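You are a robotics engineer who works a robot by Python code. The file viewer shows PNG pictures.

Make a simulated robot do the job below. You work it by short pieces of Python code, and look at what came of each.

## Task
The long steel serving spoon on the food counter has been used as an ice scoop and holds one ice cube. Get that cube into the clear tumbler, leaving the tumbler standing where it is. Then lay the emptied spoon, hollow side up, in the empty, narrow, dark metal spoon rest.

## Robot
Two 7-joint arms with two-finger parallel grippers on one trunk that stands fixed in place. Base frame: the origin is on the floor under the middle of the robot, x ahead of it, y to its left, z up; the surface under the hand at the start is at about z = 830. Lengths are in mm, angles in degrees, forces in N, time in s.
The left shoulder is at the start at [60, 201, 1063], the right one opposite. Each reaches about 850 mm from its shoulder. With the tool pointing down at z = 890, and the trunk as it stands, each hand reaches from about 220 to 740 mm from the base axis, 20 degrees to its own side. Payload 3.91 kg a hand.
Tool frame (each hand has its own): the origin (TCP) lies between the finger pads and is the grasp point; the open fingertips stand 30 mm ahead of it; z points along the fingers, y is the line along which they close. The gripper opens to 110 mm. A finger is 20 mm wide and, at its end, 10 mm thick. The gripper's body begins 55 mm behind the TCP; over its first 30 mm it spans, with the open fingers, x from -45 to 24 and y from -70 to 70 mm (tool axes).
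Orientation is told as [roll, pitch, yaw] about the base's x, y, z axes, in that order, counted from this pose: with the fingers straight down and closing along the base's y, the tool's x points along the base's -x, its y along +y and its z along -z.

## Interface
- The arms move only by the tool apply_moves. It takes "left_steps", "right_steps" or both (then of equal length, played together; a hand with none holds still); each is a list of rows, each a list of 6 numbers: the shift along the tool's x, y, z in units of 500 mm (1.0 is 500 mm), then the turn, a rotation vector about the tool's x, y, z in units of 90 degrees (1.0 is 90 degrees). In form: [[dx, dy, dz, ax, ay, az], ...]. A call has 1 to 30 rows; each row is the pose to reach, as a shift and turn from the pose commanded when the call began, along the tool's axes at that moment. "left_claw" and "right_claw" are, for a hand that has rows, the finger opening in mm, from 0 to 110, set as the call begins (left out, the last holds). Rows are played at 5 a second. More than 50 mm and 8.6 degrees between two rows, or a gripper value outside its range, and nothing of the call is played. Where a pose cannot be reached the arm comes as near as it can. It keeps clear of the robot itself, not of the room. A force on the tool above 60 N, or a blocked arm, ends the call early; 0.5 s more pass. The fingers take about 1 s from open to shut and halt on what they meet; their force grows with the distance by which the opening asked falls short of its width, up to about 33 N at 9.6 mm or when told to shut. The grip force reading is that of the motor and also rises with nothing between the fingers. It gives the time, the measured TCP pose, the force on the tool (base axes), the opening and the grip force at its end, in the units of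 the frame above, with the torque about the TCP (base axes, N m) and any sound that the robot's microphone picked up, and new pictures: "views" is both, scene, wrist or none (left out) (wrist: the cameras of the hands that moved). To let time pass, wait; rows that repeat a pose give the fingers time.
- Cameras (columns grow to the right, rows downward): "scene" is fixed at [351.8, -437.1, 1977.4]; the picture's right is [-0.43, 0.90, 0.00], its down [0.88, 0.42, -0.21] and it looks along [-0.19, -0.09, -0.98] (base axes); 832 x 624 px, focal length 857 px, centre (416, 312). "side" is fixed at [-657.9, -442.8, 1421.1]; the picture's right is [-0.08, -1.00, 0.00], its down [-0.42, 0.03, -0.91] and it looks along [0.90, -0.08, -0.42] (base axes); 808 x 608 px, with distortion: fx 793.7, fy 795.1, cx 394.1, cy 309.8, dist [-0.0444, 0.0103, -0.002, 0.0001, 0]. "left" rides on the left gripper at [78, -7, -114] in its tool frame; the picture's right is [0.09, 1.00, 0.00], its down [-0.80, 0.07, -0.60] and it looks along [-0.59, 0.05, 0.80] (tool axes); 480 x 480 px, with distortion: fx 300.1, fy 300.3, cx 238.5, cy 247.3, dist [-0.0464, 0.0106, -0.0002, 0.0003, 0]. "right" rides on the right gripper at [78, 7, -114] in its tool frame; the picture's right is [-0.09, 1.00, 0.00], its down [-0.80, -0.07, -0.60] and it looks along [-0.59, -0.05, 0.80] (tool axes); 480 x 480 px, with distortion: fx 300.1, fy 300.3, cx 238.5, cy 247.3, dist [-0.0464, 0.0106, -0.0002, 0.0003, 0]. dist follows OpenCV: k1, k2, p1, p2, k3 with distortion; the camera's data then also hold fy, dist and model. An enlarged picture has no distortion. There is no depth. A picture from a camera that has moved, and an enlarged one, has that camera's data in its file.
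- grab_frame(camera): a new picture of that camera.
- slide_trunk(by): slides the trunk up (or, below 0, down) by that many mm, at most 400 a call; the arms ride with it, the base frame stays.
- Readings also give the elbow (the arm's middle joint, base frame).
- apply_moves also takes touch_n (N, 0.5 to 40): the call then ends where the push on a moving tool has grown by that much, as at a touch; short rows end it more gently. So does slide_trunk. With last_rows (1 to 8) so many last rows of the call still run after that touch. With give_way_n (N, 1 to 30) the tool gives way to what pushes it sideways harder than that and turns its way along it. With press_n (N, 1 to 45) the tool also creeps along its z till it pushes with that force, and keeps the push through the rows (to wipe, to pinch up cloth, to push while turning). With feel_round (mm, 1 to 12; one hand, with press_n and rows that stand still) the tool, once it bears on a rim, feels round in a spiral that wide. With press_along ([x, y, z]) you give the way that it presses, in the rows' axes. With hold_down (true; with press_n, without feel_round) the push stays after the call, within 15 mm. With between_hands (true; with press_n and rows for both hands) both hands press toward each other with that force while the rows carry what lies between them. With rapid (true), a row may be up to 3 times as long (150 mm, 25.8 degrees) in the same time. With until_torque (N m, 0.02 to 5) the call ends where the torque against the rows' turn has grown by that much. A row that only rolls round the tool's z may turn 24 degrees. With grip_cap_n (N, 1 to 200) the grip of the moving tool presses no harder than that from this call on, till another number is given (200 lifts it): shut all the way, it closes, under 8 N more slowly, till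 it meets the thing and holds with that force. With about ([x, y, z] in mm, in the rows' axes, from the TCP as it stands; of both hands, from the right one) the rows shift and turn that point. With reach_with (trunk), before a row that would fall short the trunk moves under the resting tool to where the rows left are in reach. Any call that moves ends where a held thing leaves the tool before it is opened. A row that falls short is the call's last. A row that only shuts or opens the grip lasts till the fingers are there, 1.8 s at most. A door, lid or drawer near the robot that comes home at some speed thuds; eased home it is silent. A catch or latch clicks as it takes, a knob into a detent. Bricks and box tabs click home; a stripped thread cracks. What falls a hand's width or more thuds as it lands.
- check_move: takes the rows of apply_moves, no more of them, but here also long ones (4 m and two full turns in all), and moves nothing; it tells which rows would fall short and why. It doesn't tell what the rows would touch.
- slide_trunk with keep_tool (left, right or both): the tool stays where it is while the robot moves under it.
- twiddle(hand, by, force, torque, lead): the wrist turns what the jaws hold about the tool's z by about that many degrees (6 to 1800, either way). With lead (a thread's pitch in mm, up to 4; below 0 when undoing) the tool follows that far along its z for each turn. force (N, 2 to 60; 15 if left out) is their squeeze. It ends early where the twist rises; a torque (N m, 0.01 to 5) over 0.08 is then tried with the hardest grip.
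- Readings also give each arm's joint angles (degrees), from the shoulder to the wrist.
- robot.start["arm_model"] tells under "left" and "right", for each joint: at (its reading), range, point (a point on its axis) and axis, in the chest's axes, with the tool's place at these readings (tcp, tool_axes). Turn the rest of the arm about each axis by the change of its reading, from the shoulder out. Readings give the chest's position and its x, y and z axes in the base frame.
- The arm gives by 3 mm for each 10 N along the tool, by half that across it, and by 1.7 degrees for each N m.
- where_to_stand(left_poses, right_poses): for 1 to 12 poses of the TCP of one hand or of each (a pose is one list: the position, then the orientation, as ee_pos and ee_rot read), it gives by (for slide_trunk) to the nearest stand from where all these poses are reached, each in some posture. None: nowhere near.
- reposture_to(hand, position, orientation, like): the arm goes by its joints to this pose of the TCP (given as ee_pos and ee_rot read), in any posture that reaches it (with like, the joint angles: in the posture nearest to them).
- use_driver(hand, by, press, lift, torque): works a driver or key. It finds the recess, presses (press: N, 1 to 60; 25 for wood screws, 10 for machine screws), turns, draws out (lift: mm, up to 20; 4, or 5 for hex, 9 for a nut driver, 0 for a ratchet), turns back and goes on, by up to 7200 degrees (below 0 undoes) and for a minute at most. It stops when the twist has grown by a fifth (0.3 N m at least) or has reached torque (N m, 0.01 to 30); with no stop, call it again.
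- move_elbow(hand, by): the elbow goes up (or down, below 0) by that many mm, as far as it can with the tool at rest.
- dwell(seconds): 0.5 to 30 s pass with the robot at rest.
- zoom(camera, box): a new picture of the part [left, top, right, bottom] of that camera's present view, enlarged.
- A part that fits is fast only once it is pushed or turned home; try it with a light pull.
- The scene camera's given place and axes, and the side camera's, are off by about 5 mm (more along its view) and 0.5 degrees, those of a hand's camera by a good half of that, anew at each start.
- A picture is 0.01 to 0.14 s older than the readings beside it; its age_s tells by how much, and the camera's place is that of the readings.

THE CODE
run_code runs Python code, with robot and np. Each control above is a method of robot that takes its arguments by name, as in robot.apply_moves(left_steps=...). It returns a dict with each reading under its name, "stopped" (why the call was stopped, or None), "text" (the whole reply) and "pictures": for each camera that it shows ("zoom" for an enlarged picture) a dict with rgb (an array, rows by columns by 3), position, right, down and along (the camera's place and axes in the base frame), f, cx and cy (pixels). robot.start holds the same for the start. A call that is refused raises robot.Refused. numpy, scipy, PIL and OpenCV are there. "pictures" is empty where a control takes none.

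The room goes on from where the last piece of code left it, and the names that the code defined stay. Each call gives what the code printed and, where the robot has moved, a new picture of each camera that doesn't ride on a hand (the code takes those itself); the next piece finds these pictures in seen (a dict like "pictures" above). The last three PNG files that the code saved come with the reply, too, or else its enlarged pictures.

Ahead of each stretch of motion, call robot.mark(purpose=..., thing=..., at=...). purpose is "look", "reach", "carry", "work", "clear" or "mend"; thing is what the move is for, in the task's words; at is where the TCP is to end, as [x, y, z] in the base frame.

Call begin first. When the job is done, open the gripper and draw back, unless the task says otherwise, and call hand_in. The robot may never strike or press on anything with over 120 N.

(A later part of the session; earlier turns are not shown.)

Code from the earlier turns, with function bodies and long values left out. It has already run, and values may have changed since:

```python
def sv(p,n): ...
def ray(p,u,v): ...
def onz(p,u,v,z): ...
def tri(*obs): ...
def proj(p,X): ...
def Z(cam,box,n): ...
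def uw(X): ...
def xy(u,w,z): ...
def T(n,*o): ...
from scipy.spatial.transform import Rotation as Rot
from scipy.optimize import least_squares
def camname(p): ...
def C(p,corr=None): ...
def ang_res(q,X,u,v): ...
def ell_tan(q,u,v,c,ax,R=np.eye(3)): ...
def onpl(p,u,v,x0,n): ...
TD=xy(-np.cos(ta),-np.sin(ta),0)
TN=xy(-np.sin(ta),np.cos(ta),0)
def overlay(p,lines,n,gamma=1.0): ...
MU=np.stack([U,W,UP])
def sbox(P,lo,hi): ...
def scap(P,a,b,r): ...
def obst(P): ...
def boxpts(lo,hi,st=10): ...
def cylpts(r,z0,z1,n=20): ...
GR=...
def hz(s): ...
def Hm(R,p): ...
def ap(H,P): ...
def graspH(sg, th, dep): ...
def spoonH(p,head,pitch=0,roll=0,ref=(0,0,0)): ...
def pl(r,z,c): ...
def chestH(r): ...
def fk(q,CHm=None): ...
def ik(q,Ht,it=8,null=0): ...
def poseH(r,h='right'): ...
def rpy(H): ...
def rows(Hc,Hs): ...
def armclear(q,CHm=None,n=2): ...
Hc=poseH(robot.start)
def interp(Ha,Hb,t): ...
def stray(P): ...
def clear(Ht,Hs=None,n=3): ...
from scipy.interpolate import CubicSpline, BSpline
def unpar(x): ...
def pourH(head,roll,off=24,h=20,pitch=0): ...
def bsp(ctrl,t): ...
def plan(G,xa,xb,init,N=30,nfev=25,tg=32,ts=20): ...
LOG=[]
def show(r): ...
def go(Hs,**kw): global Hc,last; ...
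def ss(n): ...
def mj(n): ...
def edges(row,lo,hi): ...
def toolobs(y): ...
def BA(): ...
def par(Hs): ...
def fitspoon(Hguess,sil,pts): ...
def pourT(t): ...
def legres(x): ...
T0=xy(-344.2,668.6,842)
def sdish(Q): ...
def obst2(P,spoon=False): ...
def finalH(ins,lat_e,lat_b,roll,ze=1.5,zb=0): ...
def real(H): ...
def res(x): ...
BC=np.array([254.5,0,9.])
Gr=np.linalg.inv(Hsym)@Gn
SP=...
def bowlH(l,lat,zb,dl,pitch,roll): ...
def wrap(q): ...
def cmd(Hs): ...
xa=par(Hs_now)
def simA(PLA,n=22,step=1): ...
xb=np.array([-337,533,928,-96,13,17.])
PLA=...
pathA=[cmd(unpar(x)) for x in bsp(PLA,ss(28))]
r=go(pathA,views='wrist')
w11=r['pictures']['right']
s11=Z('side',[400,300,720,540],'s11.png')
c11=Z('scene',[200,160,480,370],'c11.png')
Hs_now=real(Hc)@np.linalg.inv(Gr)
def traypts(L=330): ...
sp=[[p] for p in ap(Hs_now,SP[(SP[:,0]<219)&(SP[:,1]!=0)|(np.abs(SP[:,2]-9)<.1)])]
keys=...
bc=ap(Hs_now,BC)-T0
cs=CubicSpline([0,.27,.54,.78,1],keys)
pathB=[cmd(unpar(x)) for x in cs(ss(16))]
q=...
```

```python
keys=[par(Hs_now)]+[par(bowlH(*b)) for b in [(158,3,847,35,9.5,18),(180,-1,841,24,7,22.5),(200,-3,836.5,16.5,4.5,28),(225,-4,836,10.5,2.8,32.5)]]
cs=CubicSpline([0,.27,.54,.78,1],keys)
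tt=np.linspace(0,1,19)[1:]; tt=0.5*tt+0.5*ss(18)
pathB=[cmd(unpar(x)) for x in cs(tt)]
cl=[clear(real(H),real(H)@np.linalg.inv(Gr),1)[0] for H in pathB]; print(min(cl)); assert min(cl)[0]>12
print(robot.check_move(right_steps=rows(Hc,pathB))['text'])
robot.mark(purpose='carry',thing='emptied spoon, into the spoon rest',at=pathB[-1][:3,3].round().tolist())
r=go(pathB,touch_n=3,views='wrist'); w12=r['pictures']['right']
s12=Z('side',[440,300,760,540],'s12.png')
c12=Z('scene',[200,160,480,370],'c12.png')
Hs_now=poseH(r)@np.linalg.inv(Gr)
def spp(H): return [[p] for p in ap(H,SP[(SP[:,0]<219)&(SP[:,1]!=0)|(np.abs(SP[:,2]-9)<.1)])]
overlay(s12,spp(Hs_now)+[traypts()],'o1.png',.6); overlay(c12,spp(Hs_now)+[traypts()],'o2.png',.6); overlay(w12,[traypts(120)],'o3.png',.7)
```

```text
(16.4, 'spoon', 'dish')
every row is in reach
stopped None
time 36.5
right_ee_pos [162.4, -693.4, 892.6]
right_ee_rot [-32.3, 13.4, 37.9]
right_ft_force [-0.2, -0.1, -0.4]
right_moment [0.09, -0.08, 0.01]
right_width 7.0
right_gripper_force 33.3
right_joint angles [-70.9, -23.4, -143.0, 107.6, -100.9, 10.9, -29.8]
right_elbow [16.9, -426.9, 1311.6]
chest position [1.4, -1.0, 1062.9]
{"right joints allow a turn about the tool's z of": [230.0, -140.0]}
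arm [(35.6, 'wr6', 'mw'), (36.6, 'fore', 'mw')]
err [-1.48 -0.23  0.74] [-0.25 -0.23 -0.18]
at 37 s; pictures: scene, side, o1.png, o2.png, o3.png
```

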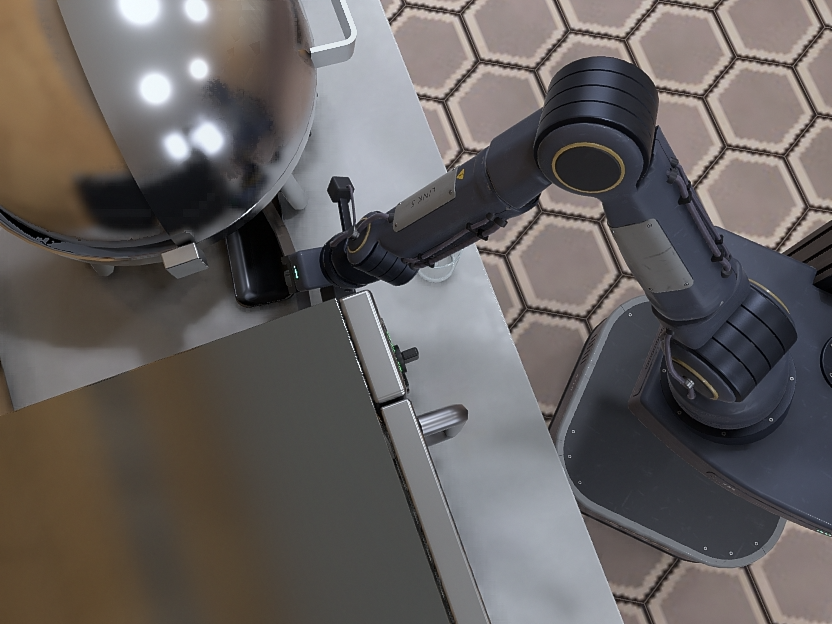

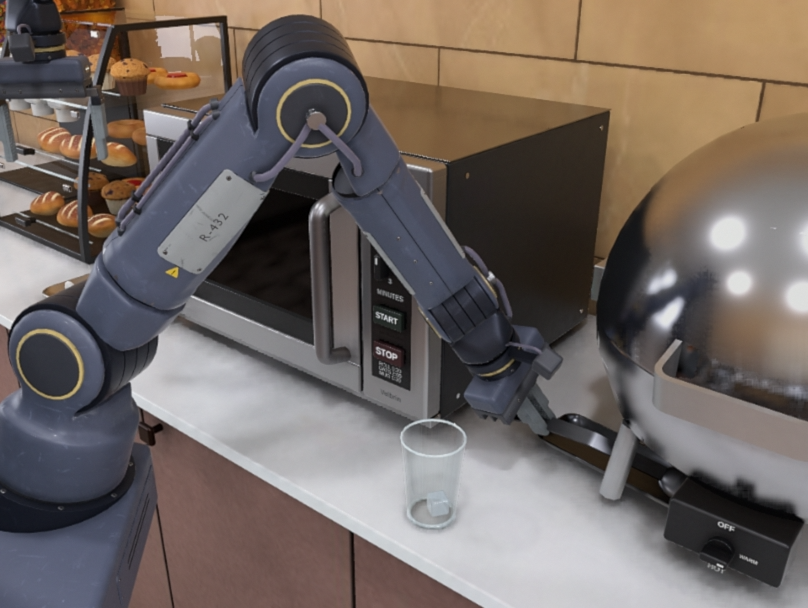

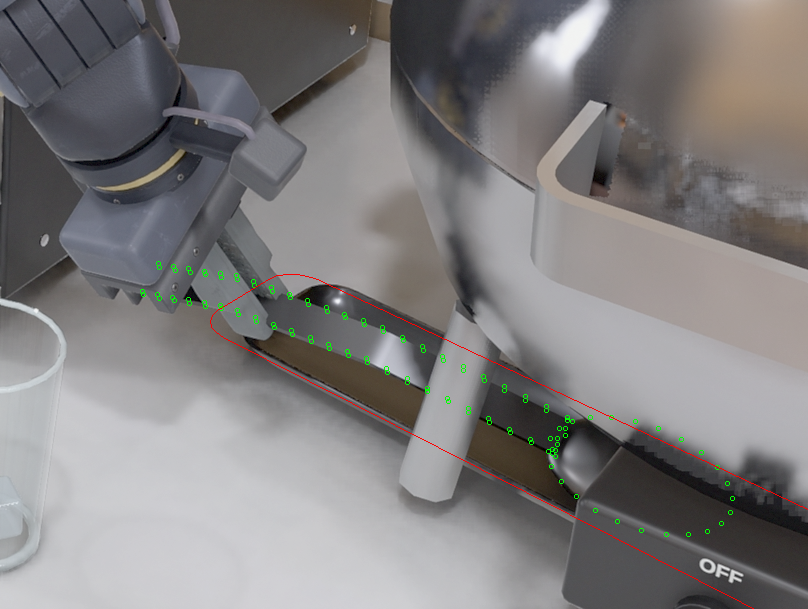

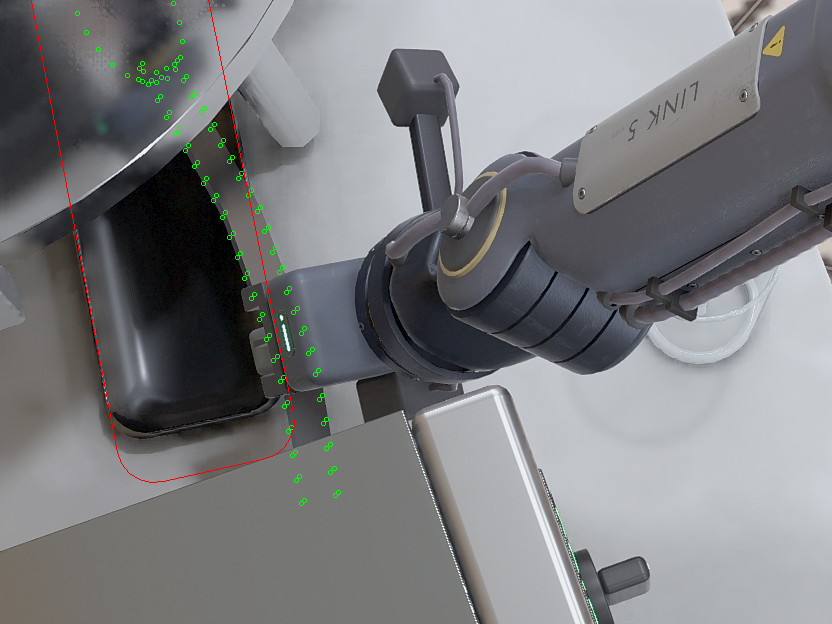

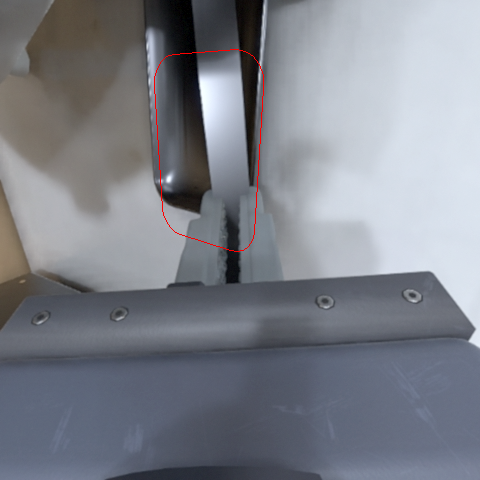

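```python
t2=Z('side',[640,470,808,608],'t2.png'); overlay(t2,[],'t2.png',.6)
t3=Z('side',[620,440,720,515],'t3.png'); overlay(t3,[[p] for p in ap(Hs_now,SP[(SP[:,0]<219)&(SP[:,1]!=0)|(np.abs(SP[:,2]-9)<.1)])],'t3.png',.5)
w13=robot.grab_frame(camera='right')['pictures']['right']
t4=Z('right',[100,0,340,240],'t4.png'); overlay(t4,[],'t4.png',.6)
for x in LOG[-6:]: print(x['right_ft_force'],x['right_moment'])
bc=ap(Hs_now,BC)-T0; print(bc@TD,bc@TN,ap(Hs_now,SP)[:,2].min())
print(r['text'])
```

```text
[-0.6, 0.1, -0.1] [-0.06, 0.02, 0.02]
[-0.3, -0.6, -1.3] [0.1, -0.09, 0.01]
[-0.3, -0.1, -2.0] [0.1, -0.14, 0.0]
[-0.3, -0.5, -1.0] [0.13, -0.04, 0.02]
[-0.5, 0.0, -0.7] [0.11, -0.01, 0.03]
[-0.2, -0.1, -0.4] [0.09, -0.08, 0.01]
225.42593674418967 -2.9850336523761816 835.3938395727724
time: 36.5
left_ee_pos: [438.9, -83.2, 1182.5]
left_ee_rot: [0.1, 0.1, 0.0]
left_ft_force: [0.4, -0.7, 0.8]
left_moment: [0.01, 0.03, 0.03]
left_width: 109.8
left_gripper_force: 0.0
left_joint angles: [-50.0, 42.1, -10.2, 56.2, -8.0, 95.7, 41.8]
left_elbow: [205.9, 122.8, 1359.9]
right_ee_pos: [162.4, -693.4, 892.6]
right_ee_rot: [-32.3, 13.4, 37.9]
right_ft_force: [-0.2, -0.1, -0.4]
right_moment: [0.09, -0.08, 0.01]
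right_width: 7.0
right_gripper_force: 33.3
right_joint angles: [-70.9, -23.4, -143.0, 107.6, -100.9, 10.9, -29.8]
right_elbow: [16.9, -426.9, 1311.6]
right joints allow a turn about the tool's z of: [230.0, -140.0]
trunk travel left (down, up): [-507.0, 83.0]
chest position: [1.4, -1.0, 1062.9]
chest axes: [[1.0, 0.0, -0.0011], [0.0, 1.0, 0.0018], [0.0011, -0.0018, 1.0]]
at 37 s; pictures: t2.png, t3.png, t4.png
```

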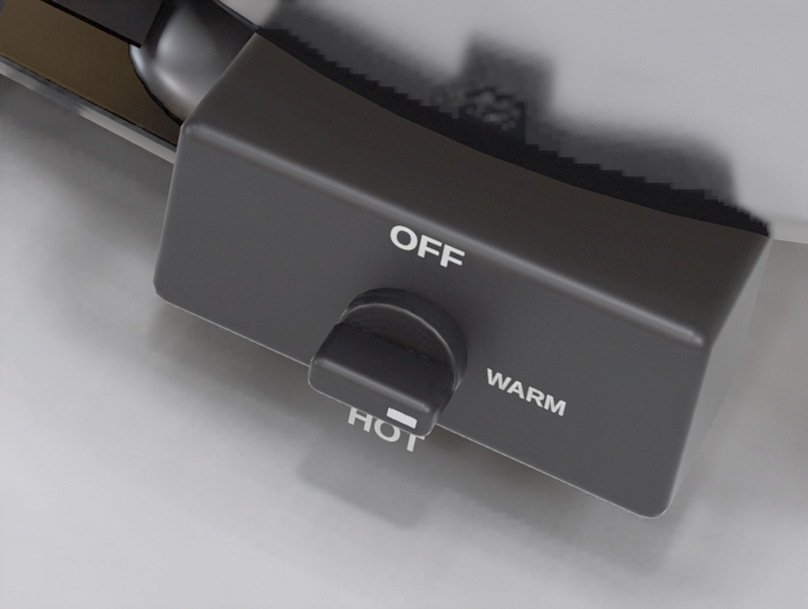

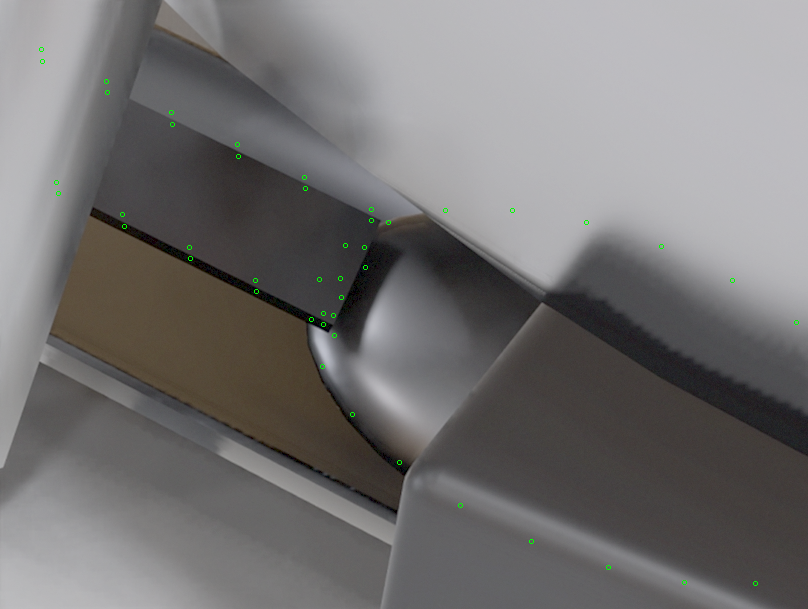

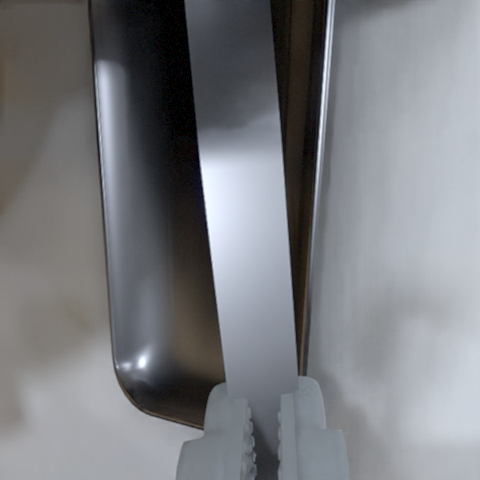

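```python
t5=Z('scene',[215,225,315,325],'t5.png'); overlay(t5,[],'t5.png',.55)
t6=Z('side',[520,395,640,485],'t6.png'); overlay(t6,[],'t6.png',.55)
def tl(X): d=np.array(X)-T0; return np.array([d@TD,d@TN,X[2]]).round(1)
for zz in (842,844,846):
    print(zz,'wrist',[tl(onz(C(t4),*uv,zz))[:2].tolist() for uv in [(87,0),(100,190),(112,365),(145,413),(203,429),(335,0),(322,190),(309,370)]])
    print(zz,'scene',[tl(onz(C(c12),*uv,zz))[:2].tolist() for uv in [(73,235),(106,405),(140,438),(245,421),(230,102)]])
    print(zz,'side',[tl(onz(C(s12),*uv,zz))[:2].tolist() for uv in [(345,287),(444,333),(300,292),(260,352),(412,433),(573,510)]])
```

```text
842 wrist [[150.6, 46.3], [98.9, 47.4], [38.0, 48.7], [21.8, 32.5], [21.4, 3.6], [141.0, -39.9], [99.8, -39.7], [50.0, -39.1]]
842 scene [[124.7, 42.5], [41.3, 42.2], [22.5, 29.9], [19.5, -18.5], [172.2, -41.1]]
842 side [[32.5, 45.9], [93.6, 46.1], [18.8, 24.1], [38.6, -37.7], [130.3, -40.2], [212.8, -36.8]]
844 wrist [[149.8, 44.2], [98.8, 45.2], [38.7, 46.5], [22.6, 30.5], [22.3, 2.0], [140.3, -41.0], [99.7, -40.7], [50.5, -40.2]]
844 scene [[124.0, 42.2], [40.7, 41.9], [22.0, 29.6], [19.0, -18.7], [171.4, -41.3]]
844 side [[34.2, 43.1], [95.1, 43.3], [20.6, 21.4], [40.3, -40.3], [131.7, -42.7], [213.9, -39.3]]
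846 wrist [[149.1, 42.0], [98.7, 43.0], [39.4, 44.3], [23.5, 28.5], [23.2, 0.3], [139.7, -42.1], [99.6, -41.8], [51.0, -41.3]]
846 scene [[123.3, 41.9], [40.1, 41.6], [21.5, 29.2], [18.5, -19.0], [170.6, -41.5]]
846 side [[35.9, 40.3], [96.6, 40.5], [22.3, 18.6], [42.0, -42.8], [133.1, -45.2], [215.0, -41.8]]
at 37 s; pictures: t5.png, t6.png
```

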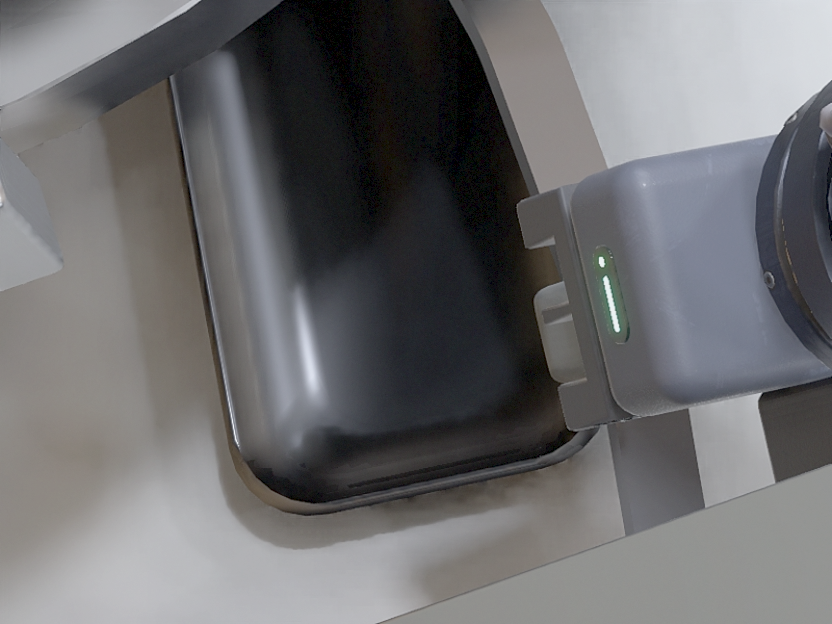

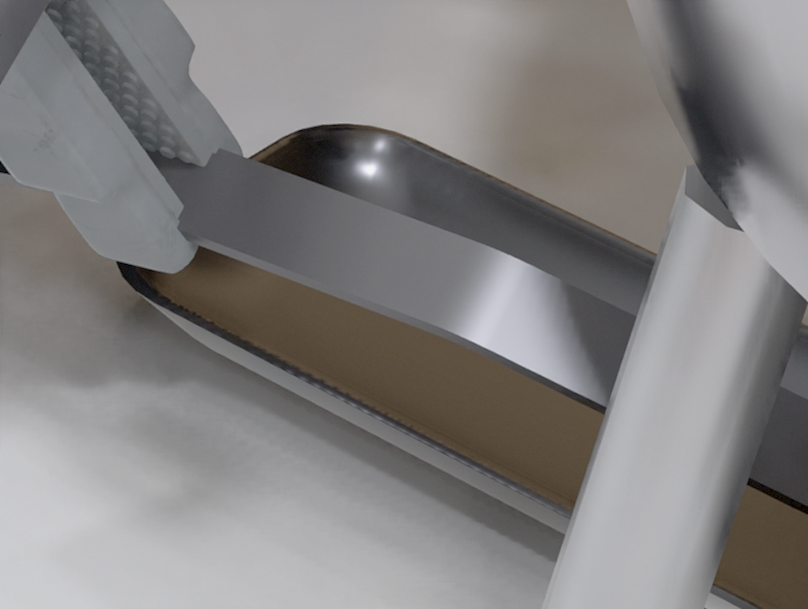

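```python
ERR=np.array([-1.6,0.2,1.0]); CH=chestH(r)
def ik3(q,H,j3=-143):
    s=least_squares(lambda q:np.r_[fk(q)[0][:3,3]-H[:3,3],300*Rot.from_matrix(fk(q)[0][:3,:3]@H[:3,:3].T).as_rotvec(),q[2]-j3],q); return s.x
qn=np.array(r['right_joint angles']); print(fk(qn)[0][:3,3],r['right_ee_pos'],par(Hs_now))
for dl in (3,5,7):
  for roll in (30,34,38):
    for pit in (-0.8,1.5):
      Hs=bowlH(223,2,832.5,dl,pit,roll); q=ik3(qn,Hs@Gr); F=ap(Hs@Gr,GR['fing']); 
      print(dl,roll,pit,clear(Hs@Gr,Hs,3),armclear(q),'fing',tl(F[F[:,2].argmin()]),'end',tl(ap(Hs,[.5,0,4])),q.round())
```

```text
[ 161.54 -691.15  893.42] [162.4, -693.4, 892.6] [-378.16  616.7   876.32 -131.51    2.76   32.84]
3 30 -0.8 [(-12.0, 'wrist', 'mw'), (7.2, 'wrist', 'knob'), (15.6, 'flange', 'mw')] [(-10.1, 'wr6', 'mw'), (-3.6, 'fore', 'mw')] fing [ 28.9 -25.6 843.4] end [-30.7  -8.8 839.3] [ -80.  -30. -143.  101.  -98.   27.  -28.]
3 30 1.5 [(-6.3, 'wrist', 'mw'), (15.7, 'wrist', 'knob'), (21.1, 'spoon', 'dish')] [(-2.7, 'wr6', 'mw'), (3.8, 'fore', 'mw')] fing [ 28.9 -25.6 851.2] end [-30.8  -8.8 849.5] [ -79.  -28. -143.  100.  -90.   24.  -35.]
3 34 -0.8 [(-8.9, 'wrist', 'mw'), (5.1, 'wrist', 'knob'), (15.0, 'flange', 'mw')] [(-2.8, 'fore', 'mw'), (0.5, 'wr6', 'mw')] fing [ 28.9 -25.5 843.3] end [-30.7  -8.5 840.6] [ -79.  -29. -143.  104. -111.   25.  -14.]
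3 34 1.5 [(-4.3, 'wrist', 'mw'), (13.5, 'wrist', 'knob'), (19.9, 'spoon', 'dish')] [(0.8, 'wr6', 'mw'), (4.2, 'fore', 'mw')] fing [ 28.9 -25.5 851.1] end [-30.8  -8.5 850.8] [ -78.  -28. -143.  103. -104.   22.  -20.]
3 38 -0.8 [(-5.3, 'wrist', 'mw'), (4.3, 'wrist', 'knob'), (14.3, 'flange', 'mw')] [(0.3, 'wr6', 'mw'), (1.8, 'fore', 'mw')] fing [ 28.9 -25.3 843.2] end [-30.7  -8.2 842. ] [ -77.  -30. -143.  106. -126.   25.    1.]
3 38 1.5 [(1.1, 'wrist', 'mw'), (12.3, 'wrist', 'knob'), (18.6, 'spoon', 'dish')] [(8.0, 'fore', 'mw'), (8.3, 'wr6', 'mw')] fing [ 28.8 -25.3 851.1] end [-30.8  -8.2 852.1] [ -76.  -28. -143.  106. -122.   21.   -2.]
5 30 -0.8 [(-8.9, 'wrist', 'mw'), (9.7, 'wrist', 'knob'), (18.3, 'flange', 'mw')] [(-3.7, 'wr6', 'mw'), (0.1, 'fore', 'mw')] fing [ 30.  -32.4 843.4] end [-30.2 -17.6 839.3] [ -79.  -29. -143.  103.  -99.   25.  -28.]
5 30 1.5 [(-0.0, 'wrist', 'mw'), (18.3, 'wrist', 'knob'), (21.1, 'spoon', 'dish')] [(0.7, 'wr6', 'mw'), (7.4, 'fore', 'mw')] fing [ 30.  -32.4 851.2] end [-30.3 -17.6 849.5] [ -78.  -27. -143.  102.  -91.   22.  -36.]
5 34 -0.8 [(-2.8, 'wrist', 'mw'), (9.2, 'wrist', 'knob'), (18.0, 'flange', 'mw')] [(3.8, 'fore', 'mw'), (4.0, 'wr6', 'mw')] fing [ 30.  -32.3 843.3] end [-30.2 -17.3 840.6] [ -77.  -29. -143.  105. -114.   23.  -13.]
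5 34 1.5 [(2.9, 'wrist', 'mw'), (17.6, 'wrist', 'knob'), (20.1, 'spoon', 'dish')] [(10.5, 'fore', 'mw'), (11.5, 'wr6', 'mw')] fing [ 29.9 -32.3 851.1] end [-30.3 -17.4 850.8] [ -76.  -27. -143.  105. -107.   19.  -19.]
5 38 -0.8 [(2.0, 'wrist', 'mw'), (9.0, 'wrist', 'knob'), (17.7, 'flange', 'mw')] [(2.5, 'wr6', 'mw'), (10.4, 'fore', 'mw')] fing [ 30.  -32.  843.2] end [-30.2 -17.1 842. ] [ -76.  -29. -143.  108. -131.   23.    4.]
5 38 1.5 [(8.4, 'wrist', 'mw'), (17.0, 'wrist', 'knob'), (18.6, 'spoon', 'dish')] [(12.4, 'wr6', 'mw'), (16.1, 'fore', 'mw')] fing [ 29.9 -32.1 851.1] end [-30.3 -17.1 852.1] [ -75.  -27. -143.  107. -127.   19.    1.]
7 30 -0.8 [(-1.7, 'wrist', 'mw'), (13.5, 'wrist', 'knob'), (21.2, 'flange', 'mw')] [(1.5, 'wr6', 'mw'), (5.6, 'fore', 'mw')] fing [ 31.3 -39.1 843.4] end [-29.3 -26.5 839.3] [ -77.  -28. -143.  104. -101.   22.  -28.]
7 30 1.5 [(3.7, 'wrist', 'mw'), (21.3, 'spoon', 'dish'), (22.3, 'wrist', 'knob')] [(5.5, 'wr6', 'mw'), (12.7, 'fore', 'mw')] fing [ 31.3 -39.1 851.2] end [-29.4 -26.5 849.5] [ -76.  -27. -143.  103.  -91.   20.  -37.]
7 34 -0.8 [(3.8, 'wrist', 'mw'), (13.7, 'wrist', 'knob'), (20.9, 'spoon', 'dish')] [(10.1, 'wr6', 'mw'), (11.6, 'fore', 'mw')] fing [ 31.3 -39.  843.3] end [-29.4 -26.2 840.6] [ -76.  -28. -143.  107. -118.   21.  -11.]
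7 34 1.5 [(10.6, 'wrist', 'mw'), (20.6, 'spoon', 'dish'), (22.1, 'wrist', 'knob')] [(17.8, 'fore', 'mw'), (18.1, 'wr6', 'mw')] fing [ 31.3 -39.  851.1] end [-29.5 -26.2 850.8] [ -75.  -26. -143.  106. -110.   17.  -18.]
7 38 -0.8 [(10.6, 'wrist', 'mw'), (16.1, 'wrist', 'knob'), (18.6, 'spoon', 'dish')] [(7.2, 'wr6', 'mw'), (19.5, 'fore', 'mw')] fing [ 31.3 -38.8 843.2] end [-29.4 -25.9 842. ] [ -74.  -28. -143.  109. -136.   21.    7.]
7 38 1.5 [(17.0, 'wrist', 'mw'), (18.6, 'spoon', 'dish'), (24.4, 'wrist', 'knob')] [(15.1, 'wr6', 'mw'), (24.8, 'fore', 'mw')] fing [ 31.2 -38.8 851.1] end [-29.5 -25.9 852.1] [ -73.  -27. -143.  108. -132.   17.    4.]
at 37 s; pictures: none, as the robot has not moved
```

```python
def stray(P,l0=21,L=250):
    d=P-T0; l=d@TD; t=d@TN
    q=np.c_[np.abs(l-l0-L/2)-(L/2-18),np.abs(t)-(41.5-18)]
    e=np.linalg.norm(np.maximum(q,0),axis=1)+np.minimum(q.max(1),0)-18
    return np.hypot(e+1.5,np.maximum(P[:,2]-843.5,0))-1.5
print('now',stray(ap(Hs_now,SP)).min())
def fing(op): return np.r_[boxpts([-10,op/2,0],[10,op/2+10,30],2),boxpts([-10,-op/2-10,0],[10,-op/2,30],2)]
for dl in (8,9,10):
  for roll in (34,36):
    for pit in (0.3,1.0):
      Hs=bowlH(223.5,5,832.3,dl,pit,roll); q=ik3(qn,Hs@Gr); F=ap(Hs@Gr,fing(16)); 
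      print(dl,roll,pit,clear(Hs@Gr,Hs,2),armclear(q),'fing',stray(F).min().round(1),'sp',stray(ap(Hs,SP)).min().round(1),'ell',sdish(ap(Hs,SP)@MU.T).min().round(),'end',tl(ap(Hs,[.5,0,4])))
```

```text
now 3.2647110265905486
8 34 0.3 [(10.4, 'wrist', 'mw'), (20.9, 'wrist', 'knob')] [(17.1, 'wr6', 'mw'), (17.8, 'fore', 'mw')] fing 1.6 sp 4.6 ell -0.0 end [-28.4 -27.6 845.3]
8 34 1.0 [(12.5, 'wrist', 'mw'), (20.5, 'spoon', 'dish')] [(19.7, 'fore', 'mw'), (19.8, 'wr6', 'mw')] fing 3.6 sp 4.6 ell 0.0 end [-28.5 -27.6 848.4]
8 36 0.3 [(13.9, 'wrist', 'mw'), (20.0, 'spoon', 'dish')] [(17.3, 'wr6', 'mw'), (21.4, 'fore', 'mw')] fing 1.4 sp 4.7 ell -1.0 end [-28.5 -27.4 846. ]
8 36 1.0 [(16.0, 'wrist', 'mw'), (19.9, 'spoon', 'dish')] [(20.9, 'wr6', 'mw'), (23.2, 'fore', 'mw')] fing 3.4 sp 4.7 ell -1.0 end [-28.5 -27.4 849.1]
9 34 0.3 [(15.0, 'wrist', 'mw'), (21.1, 'spoon', 'dish')] [(20.2, 'wr6', 'mw'), (21.9, 'fore', 'mw')] fing 3.3 sp 4.6 ell -0.0 end [-27.8 -32.  845.3]
9 34 1.0 [(17.1, 'wrist', 'mw'), (20.5, 'spoon', 'dish')] [(22.4, 'wr6', 'mw'), (23.7, 'fore', 'mw')] fing 5.2 sp 4.6 ell 0.0 end [-27.8 -32.  848.4]
9 36 0.3 [(18.6, 'wrist', 'mw'), (20.0, 'spoon', 'dish')] [(18.6, 'wr6', 'mw'), (25.8, 'fore', 'mw')] fing 3.2 sp 4.7 ell -1.0 end [-27.9 -31.8 846. ]
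9 36 1.0 [(20.0, 'spoon', 'dish'), (20.4, 'wrist', 'mw')] [(22.0, 'wr6', 'mw'), (27.5, 'fore', 'mw')] fing 5.1 sp 4.7 ell -1.0 end [-27.9 -31.8 849.1]
10 34 0.3 [(19.3, 'wrist', 'mw'), (21.1, 'spoon', 'dish')] [(24.5, 'wr6', 'mw'), (26.2, 'fore', 'mw')] fing 4.9 sp 4.6 ell -0.0 end [-27.1 -36.4 845.3]
10 34 1.0 [(20.7, 'spoon', 'dish'), (21.2, 'wrist', 'mw')] [(26.2, 'wr6', 'mw'), (27.9, 'fore', 'mw')] fing 6.9 sp 4.6 ell 0.0 end [-27.2 -36.4 848.4]
10 36 0.3 [(20.0, 'spoon', 'dish'), (22.6, 'wrist', 'mw')] [(21.0, 'wr6', 'mw'), (30.3, 'fore', 'mw')] fing 5.0 sp 4.7 ell -1.0 end [-27.2 -36.2 846. ]
10 36 1.0 [(20.0, 'spoon', 'dish'), (24.5, 'wrist', 'mw')] [(24.0, 'wr6', 'mw'), (31.9, 'fore', 'mw')] fing 6.9 sp 4.7 ell -1.0 end [-27.2 -36.2 849.1]
at 37 s; pictures: none, as the robot has not moved
```

```python
xs=par(real(Hc)@np.linalg.inv(Gr)); xm=par(bowlH(223,4,836,8.8,1.5,34)); xe=par(bowlH(223,5,832.3,8.4,0.4,34)); print(xs,xm,xe)
pathC=[cmd(unpar(x)) for x in bsp([xs,xm,xe],ss(7))]
robot.mark(purpose='carry',thing='emptied spoon, into the spoon rest',at=pathC[-1][:3,3].round().tolist())
r=go(pathC,touch_n=3,views='wrist'); w14=r['pictures']['right']
s14=Z('side',[440,300,760,540],'s14.png')
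c14=Z('scene',[200,160,480,370],'c14.png')
Hs_now=poseH(r)@np.linalg.inv(Gr); tp=[p+TD*21 for p in traypts(250)]
print(tl(ap(Hs_now,BC)),ap(Hs_now,SP)[:,2].min(),tl(ap(Hs_now,[.5,0,4])),stray(ap(poseH(r),fing(16))).min())
overlay(s14,spp(Hs_now)+[tp],'o1.png',.6); overlay(c14,spp(Hs_now)+[tp],'o2.png',.6); overlay(w14,[[p+TD*21 for p in traypts(120)]],'o3.png',.7)
```

```text
[-377.9   616.22  876.51 -131.35    2.8    32.5 ] [-375.55  628.67  872.82 -133.05    1.5    34.  ] [-375.18  630.98  865.45 -133.45    0.4    34.  ]
stopped None
time 38.4
right_ee_pos [174.3, -700.6, 882.6]
right_ee_rot [-34.1, 15.5, 35.8]
right_ft_force [0.2, 0.8, 0.8]
right_moment [-0.14, 0.16, 0.0]
right_width 7.0
right_gripper_force 33.6
right_joint angles [-62.3, -32.4, -126.0, 107.0, -113.1, 24.7, -23.6]
right_elbow [-23.3, -450.0, 1277.4]
chest position [1.2, -0.8, 1063.2]
{"right joints allow a turn about the tool's z of": [230.0, -160.0]}
arm [(19.6, 'wr6', 'mw'), (24.4, 'fore', 'mw')]
err [-2.47  0.08  2.26] [-0.13 -0.1   0.32]
[223.5   5.7 849.5] 833.6587814994512 [-28. -30. 847.] 3.708112871591587
at 38 s; pictures: scene, side, o1.png, o2.png, o3.png
```

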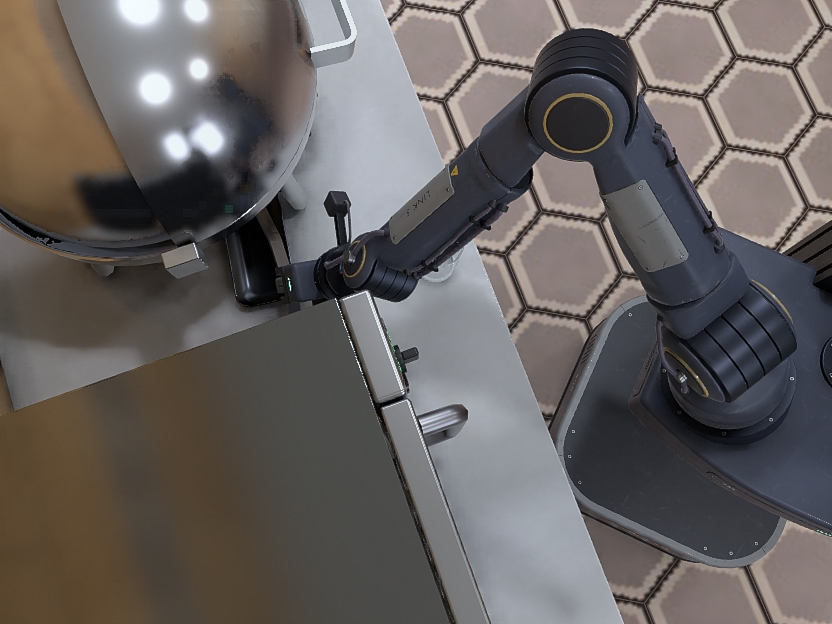

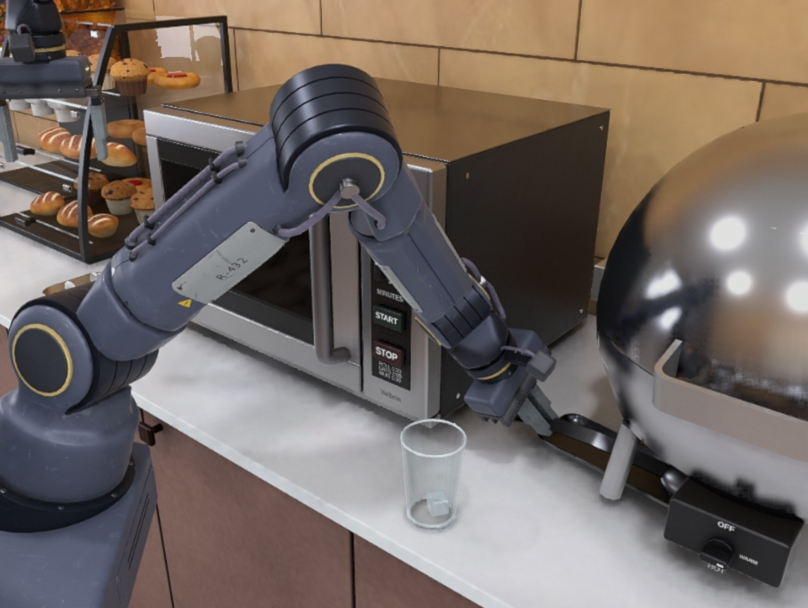

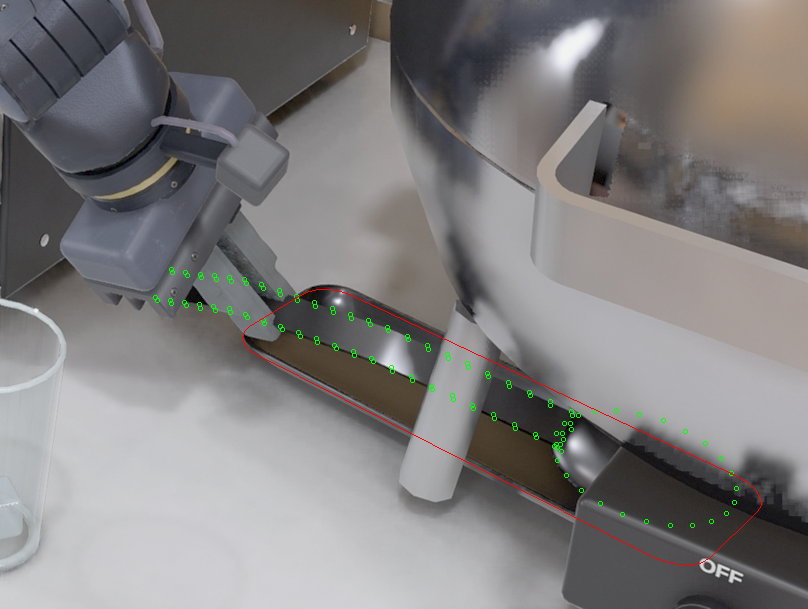

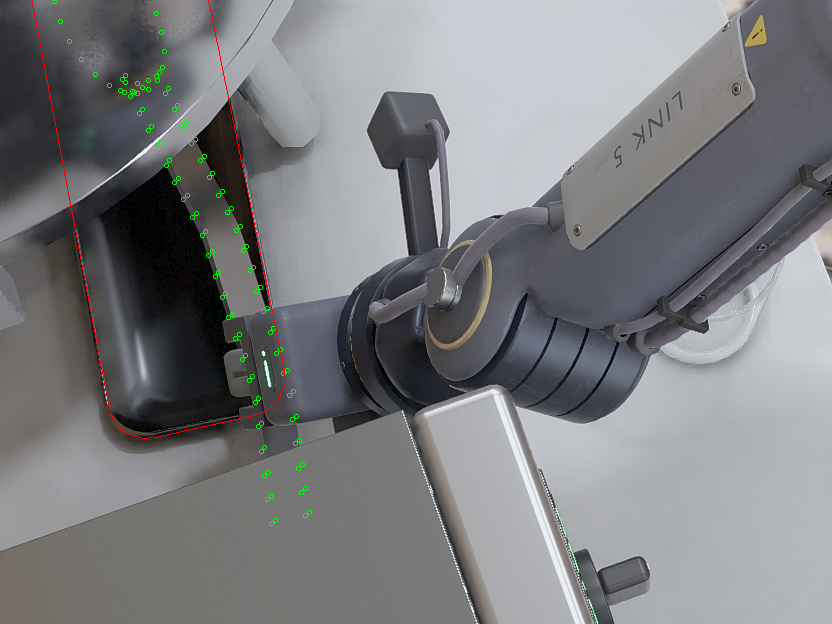

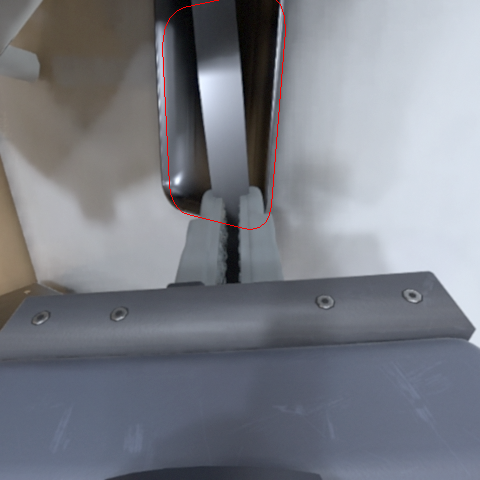

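```python
robot.mark(purpose='clear',thing='emptied spoon in the spoon rest',at=Hc[:3,3].round().tolist())
r=go([Hc],right_claw=16,views='wrist'); w15=robot.grab_frame(camera='right')['pictures']['right']
s15=Z('side',[480,360,720,540],'s15.png'); overlay(s15,[],'s15.png',.6)
c15=Z('scene',[200,180,360,330],'c15.png'); overlay(c15,[],'c15.png',.6)
overlay(w15,[],'w15.png',.7)
```

```text
stopped None
time 39.1
right_ee_pos [175.3, -699.5, 882.7]
right_ee_rot [-34.1, 15.5, 35.3]
right_ft_force [-1.0, 0.2, -0.4]
right_moment [0.0, 0.01, 0.04]
right_width 16.0
right_gripper_force 0.1
right_joint angles [-62.6, -32.5, -126.0, 107.0, -113.2, 25.4, -23.1]
right_elbow [-25.0, -453.6, 1273.1]
chest position [1.3, -0.8, 1063.2]
{'left_mean force': [0.16, 0.21, -0.42], 'right_mean force': [0.34, -0.08, 0.06], "right joints allow a turn about the tool's z of": [230.0, -160.0]}
arm [(18.0, 'wr6', 'mw'), (22.6, 'fore', 'mw')]
err [-1.47  1.18  2.36] [-0.13 -0.1  -0.18]
at 39 s; pictures: scene, side, s15.png, c15.png, w15.png
```

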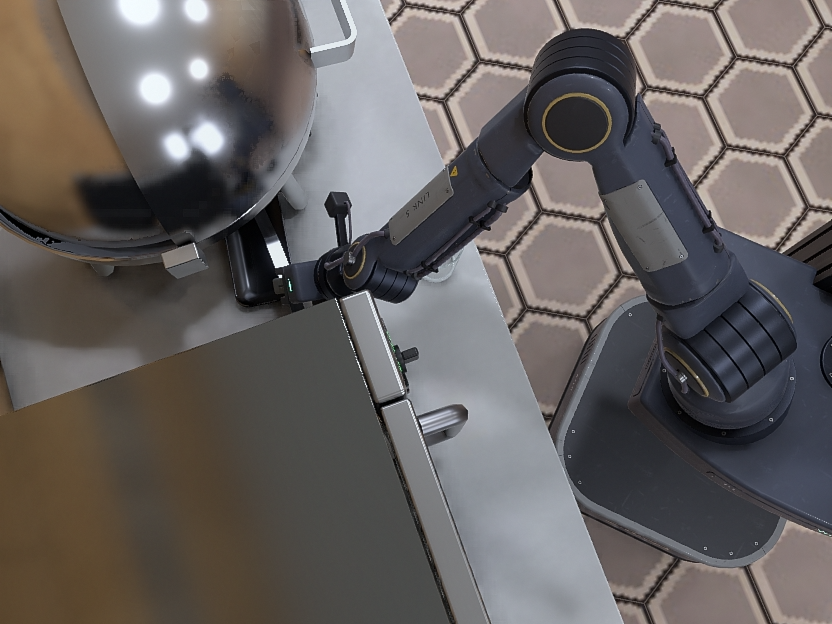

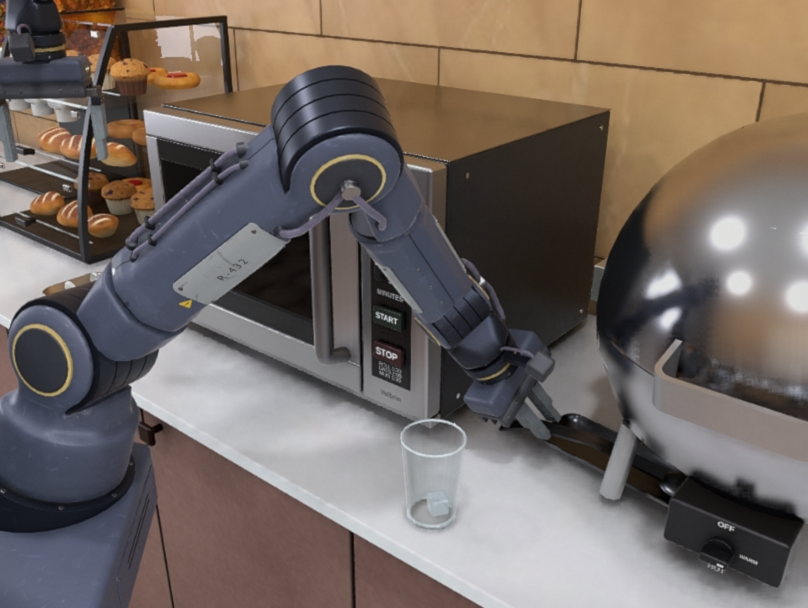

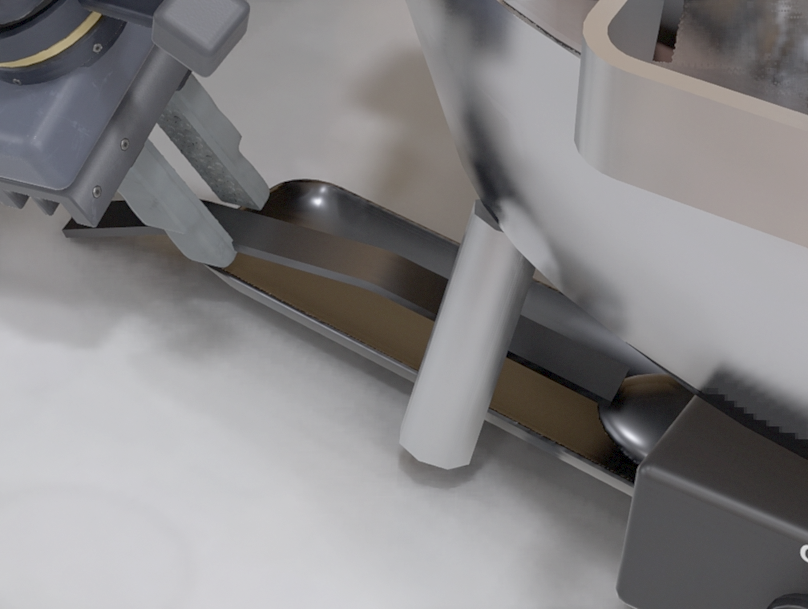

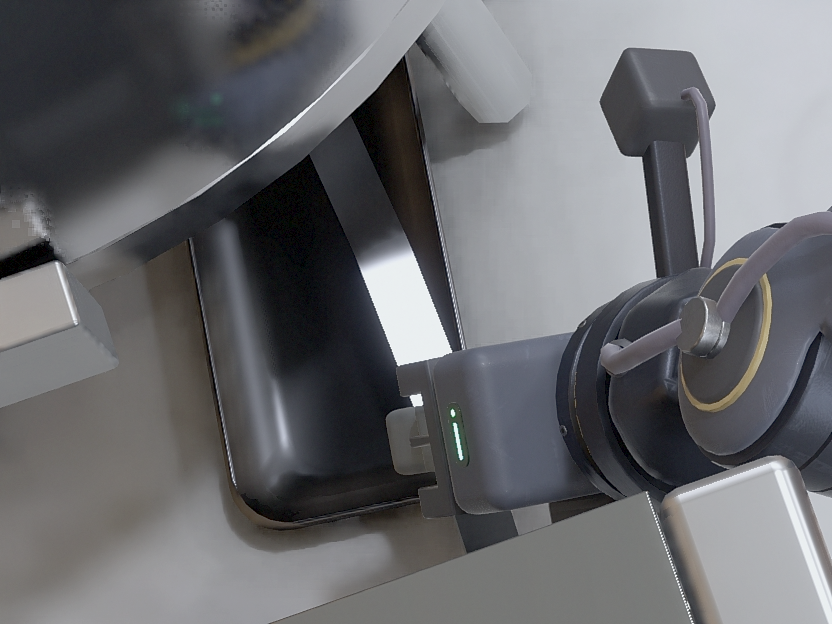

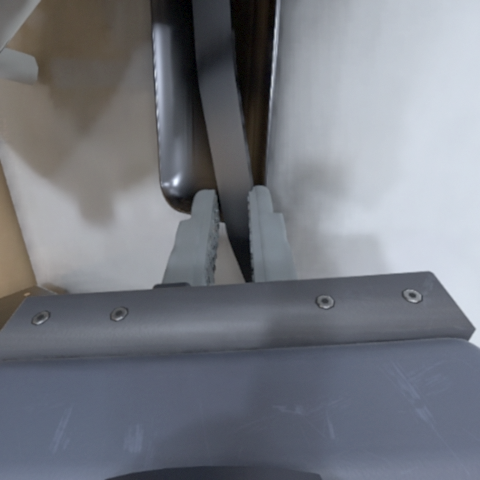

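```python
xs=par(real(Hc)@np.linalg.inv(Gr)); print(xs)
x1=xs+[-8,-16,36,0,1,0]
ctrl=[x1,x1+[-12,-28,45,0,2,-3],[-402,535,990,-136,7,22],[-400,480,1040,-138,10,14]]
pD=[cmd(unpar(xs+(x1-xs)*t)) for t in ss(5)]; pE=[cmd(unpar(x)) for x in bsp(ctrl,ss(10))]
GR['fing']=np.r_[boxpts([-10,-70,-75],[10,70,0]),boxpts([-10,-65,0],[10,65,30])]
q=np.array(r['right_joint angles'])
for H in pD+pE:
    q=ik(q,H); print(uw(H[:3,3]),clear(real(H),None,3),q.round(),armclear(q,n=1))
print(robot.check_move(right_steps=rows(Hc,pD+pE))['text'])
```

```text
[-375.18  630.98  865.45 -133.45    0.4    34.  ]
[-371.3  618.8  884.1] [(14.1, 'wrist', 'mw'), (23.4, 'wrist', 'knob'), (28.7, 'flange', 'mw')] [ -63.  -32. -126.  107. -111.   25.  -25.] [(19.5, 'wr6', 'mw')]
[-373.4  614.8  893. ] [(18.3, 'wrist', 'mw'), (27.2, 'wrist', 'knob'), (31.5, 'flange', 'mw')] [ -62.  -30. -126.  107. -108.   23.  -27.] [(23.4, 'wr6', 'mw')]
[-375.8  610.1  903.7] [(23.5, 'wrist', 'mw'), (31.2, 'wrist', 'knob'), (35.4, 'flange', 'mw')] [ -60.  -28. -127.  107. -104.   21.  -30.] [(28.0, 'wr6', 'mw')]
[-377.9  606.1  912.7] [(27.9, 'wrist', 'mw'), (34.8, 'wrist', 'knob'), (38.8, 'flange', 'mw')] [ -59.  -25. -127.  108. -100.   19.  -33.] [(31.4, 'wr6', 'mw')]
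[-378.7  604.5  916.4] [(29.8, 'wrist', 'mw'), (37.0, 'wrist', 'knob'), (38.6, 'fing', 'tumbler')] [ -59.  -25. -127.  108.  -98.   18.  -35.] [(32.4, 'wr6', 'mw')]
[-379.8  602.1  920.3] [(31.8, 'wrist', 'mw'), (37.4, 'fing', 'tumbler'), (39.9, 'cam', 'dish')] [ -58.  -24. -127.  108.  -94.   17.  -38.] [(32.8, 'wr6', 'mw')]
[-382.5  595.3  930.7] [(35.4, 'fing', 'dish'), (36.4, 'fing', 'tumbler'), (37.3, 'wrist', 'mw')] [ -56.  -21. -125.  108.  -83.   16.  -48.] [(33.2, 'wr6', 'mw')]
[-386.1  584.   946.1] [(29.8, 'fing', 'dish'), (36.7, 'body', 'dish'), (37.9, 'fing', 'tumbler')] [ -49.  -19. -120.  108.  -67.   18.  -64.] [(37.4, 'wr6', 'mw')]
[-389.9  568.4  964.9] [(24.4, 'fing', 'dish'), (36.8, 'body', 'dish'), (37.8, 'fing', 'tumbler')] [ -38.  -18. -109.  107.  -54.   22.  -78.] [(46.0, 'wr6', 'mw')]
[-393.3  549.6  985.5] [(22.2, 'fing', 'dish'), (35.7, 'fing', 'tumbler'), (40.4, 'body', 'dish')] [-26. -17. -97. 107. -44.  28. -88.] [(55.8, 'wr6', 'mw')]
[-395.8  529.  1006.5] [(24.8, 'fing', 'dish'), (34.9, 'fing', 'tumbler'), (47.6, 'body', 'dish')] [-13. -17. -85. 105. -37.  36. -96.] [(67.3, 'wr6', 'mw')]
[-397.3  509.1 1026.1] [(31.4, 'fing', 'dish'), (45.8, 'fing', 'tumbler'), (57.2, 'body', 'dish')] [ -4. -18. -75. 104. -34.  43. -99.] [(80.6, 'wr6', 'mw')]
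[-397.9  492.  1042.7] [(39.8, 'fing', 'dish'), (63.3, 'fing', 'tumbler'), (67.3, 'body', 'dish')] [   2.  -20.  -69.  103.  -34.   50. -101.] [(92.9, 'wr6', 'mw')]
[-398.   480.2 1054.1] [(47.1, 'fing', 'dish'), (75.2, 'body', 'dish'), (76.5, 'fing', 'tumbler')] [   5.  -22.  -65.  102.  -34.   55. -101.] [(102.7, 'wr6', 'mw')]
[-397.9  475.8 1058.3] [(50.1, 'fing', 'dish'), (78.3, 'body', 'dish'), (81.5, 'fing', 'tumbler')] [   6.  -22.  -64.  102.  -34.   56. -102.] [(106.6, 'wr6', 'mw')]
every row is in reach
at 39 s; pictures: scene, side
```

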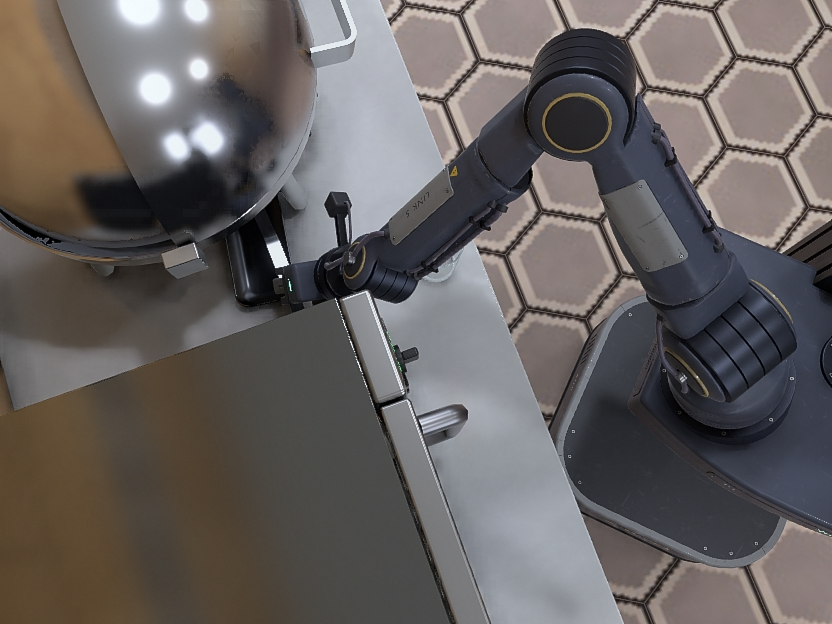

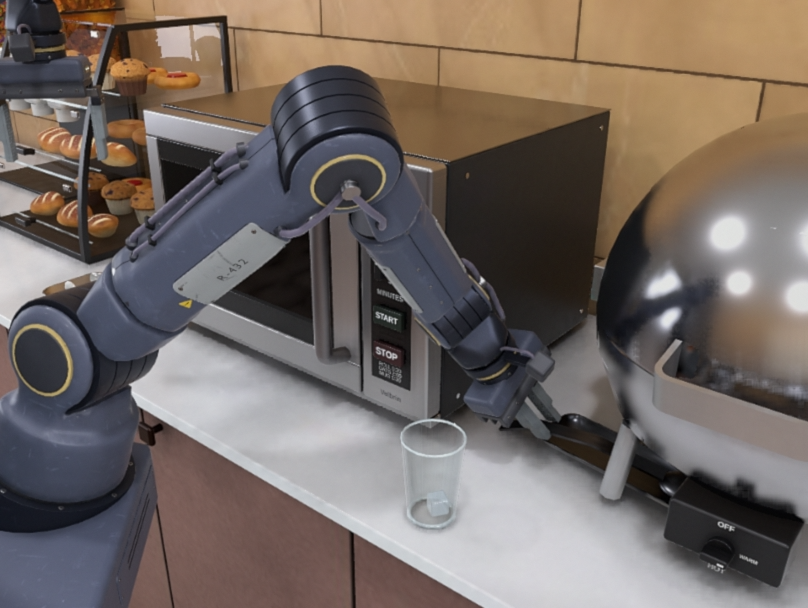

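```python
robot.mark(purpose='clear',thing='emptied spoon in the spoon rest',at=pD[-1][:3,3].round().tolist())
r=go(pD); w16=robot.grab_frame(camera='right')['pictures']['right']
s16=Z('side',[480,360,720,540],'s16.png'); overlay(s16,[],'s16.png',.6)
c16=Z('scene',[200,180,360,330],'c16.png'); overlay(c16,[],'c16.png',.6)
overlay(w16,[],'w16.png',.7)
```

```text
stopped None
time 40.6
right_ee_pos [157.1, -695.2, 917.9]
right_ee_rot [-34.0, 14.6, 35.4]
right_ft_force [-0.8, 0.2, 0.0]
right_moment [0.0, -0.01, 0.0]
right_width 16.0
right_gripper_force 0.0
right_joint angles [-54.3, -25.9, -121.1, 108.7, -99.7, 20.0, -34.5]
right_elbow [-26.0, -418.6, 1308.0]
chest position [1.3, -0.8, 1062.4]
{"right joints allow a turn about the tool's z of": [230.0, -140.0]}
arm [(35.7, 'wr6', 'mw'), (37.7, 'wr6', 'knob')]
err [-2.51  0.03  1.49] [-0.25 -0.09 -0.11]
at 41 s; pictures: scene, side, s16.png, c16.png, w16.png
```

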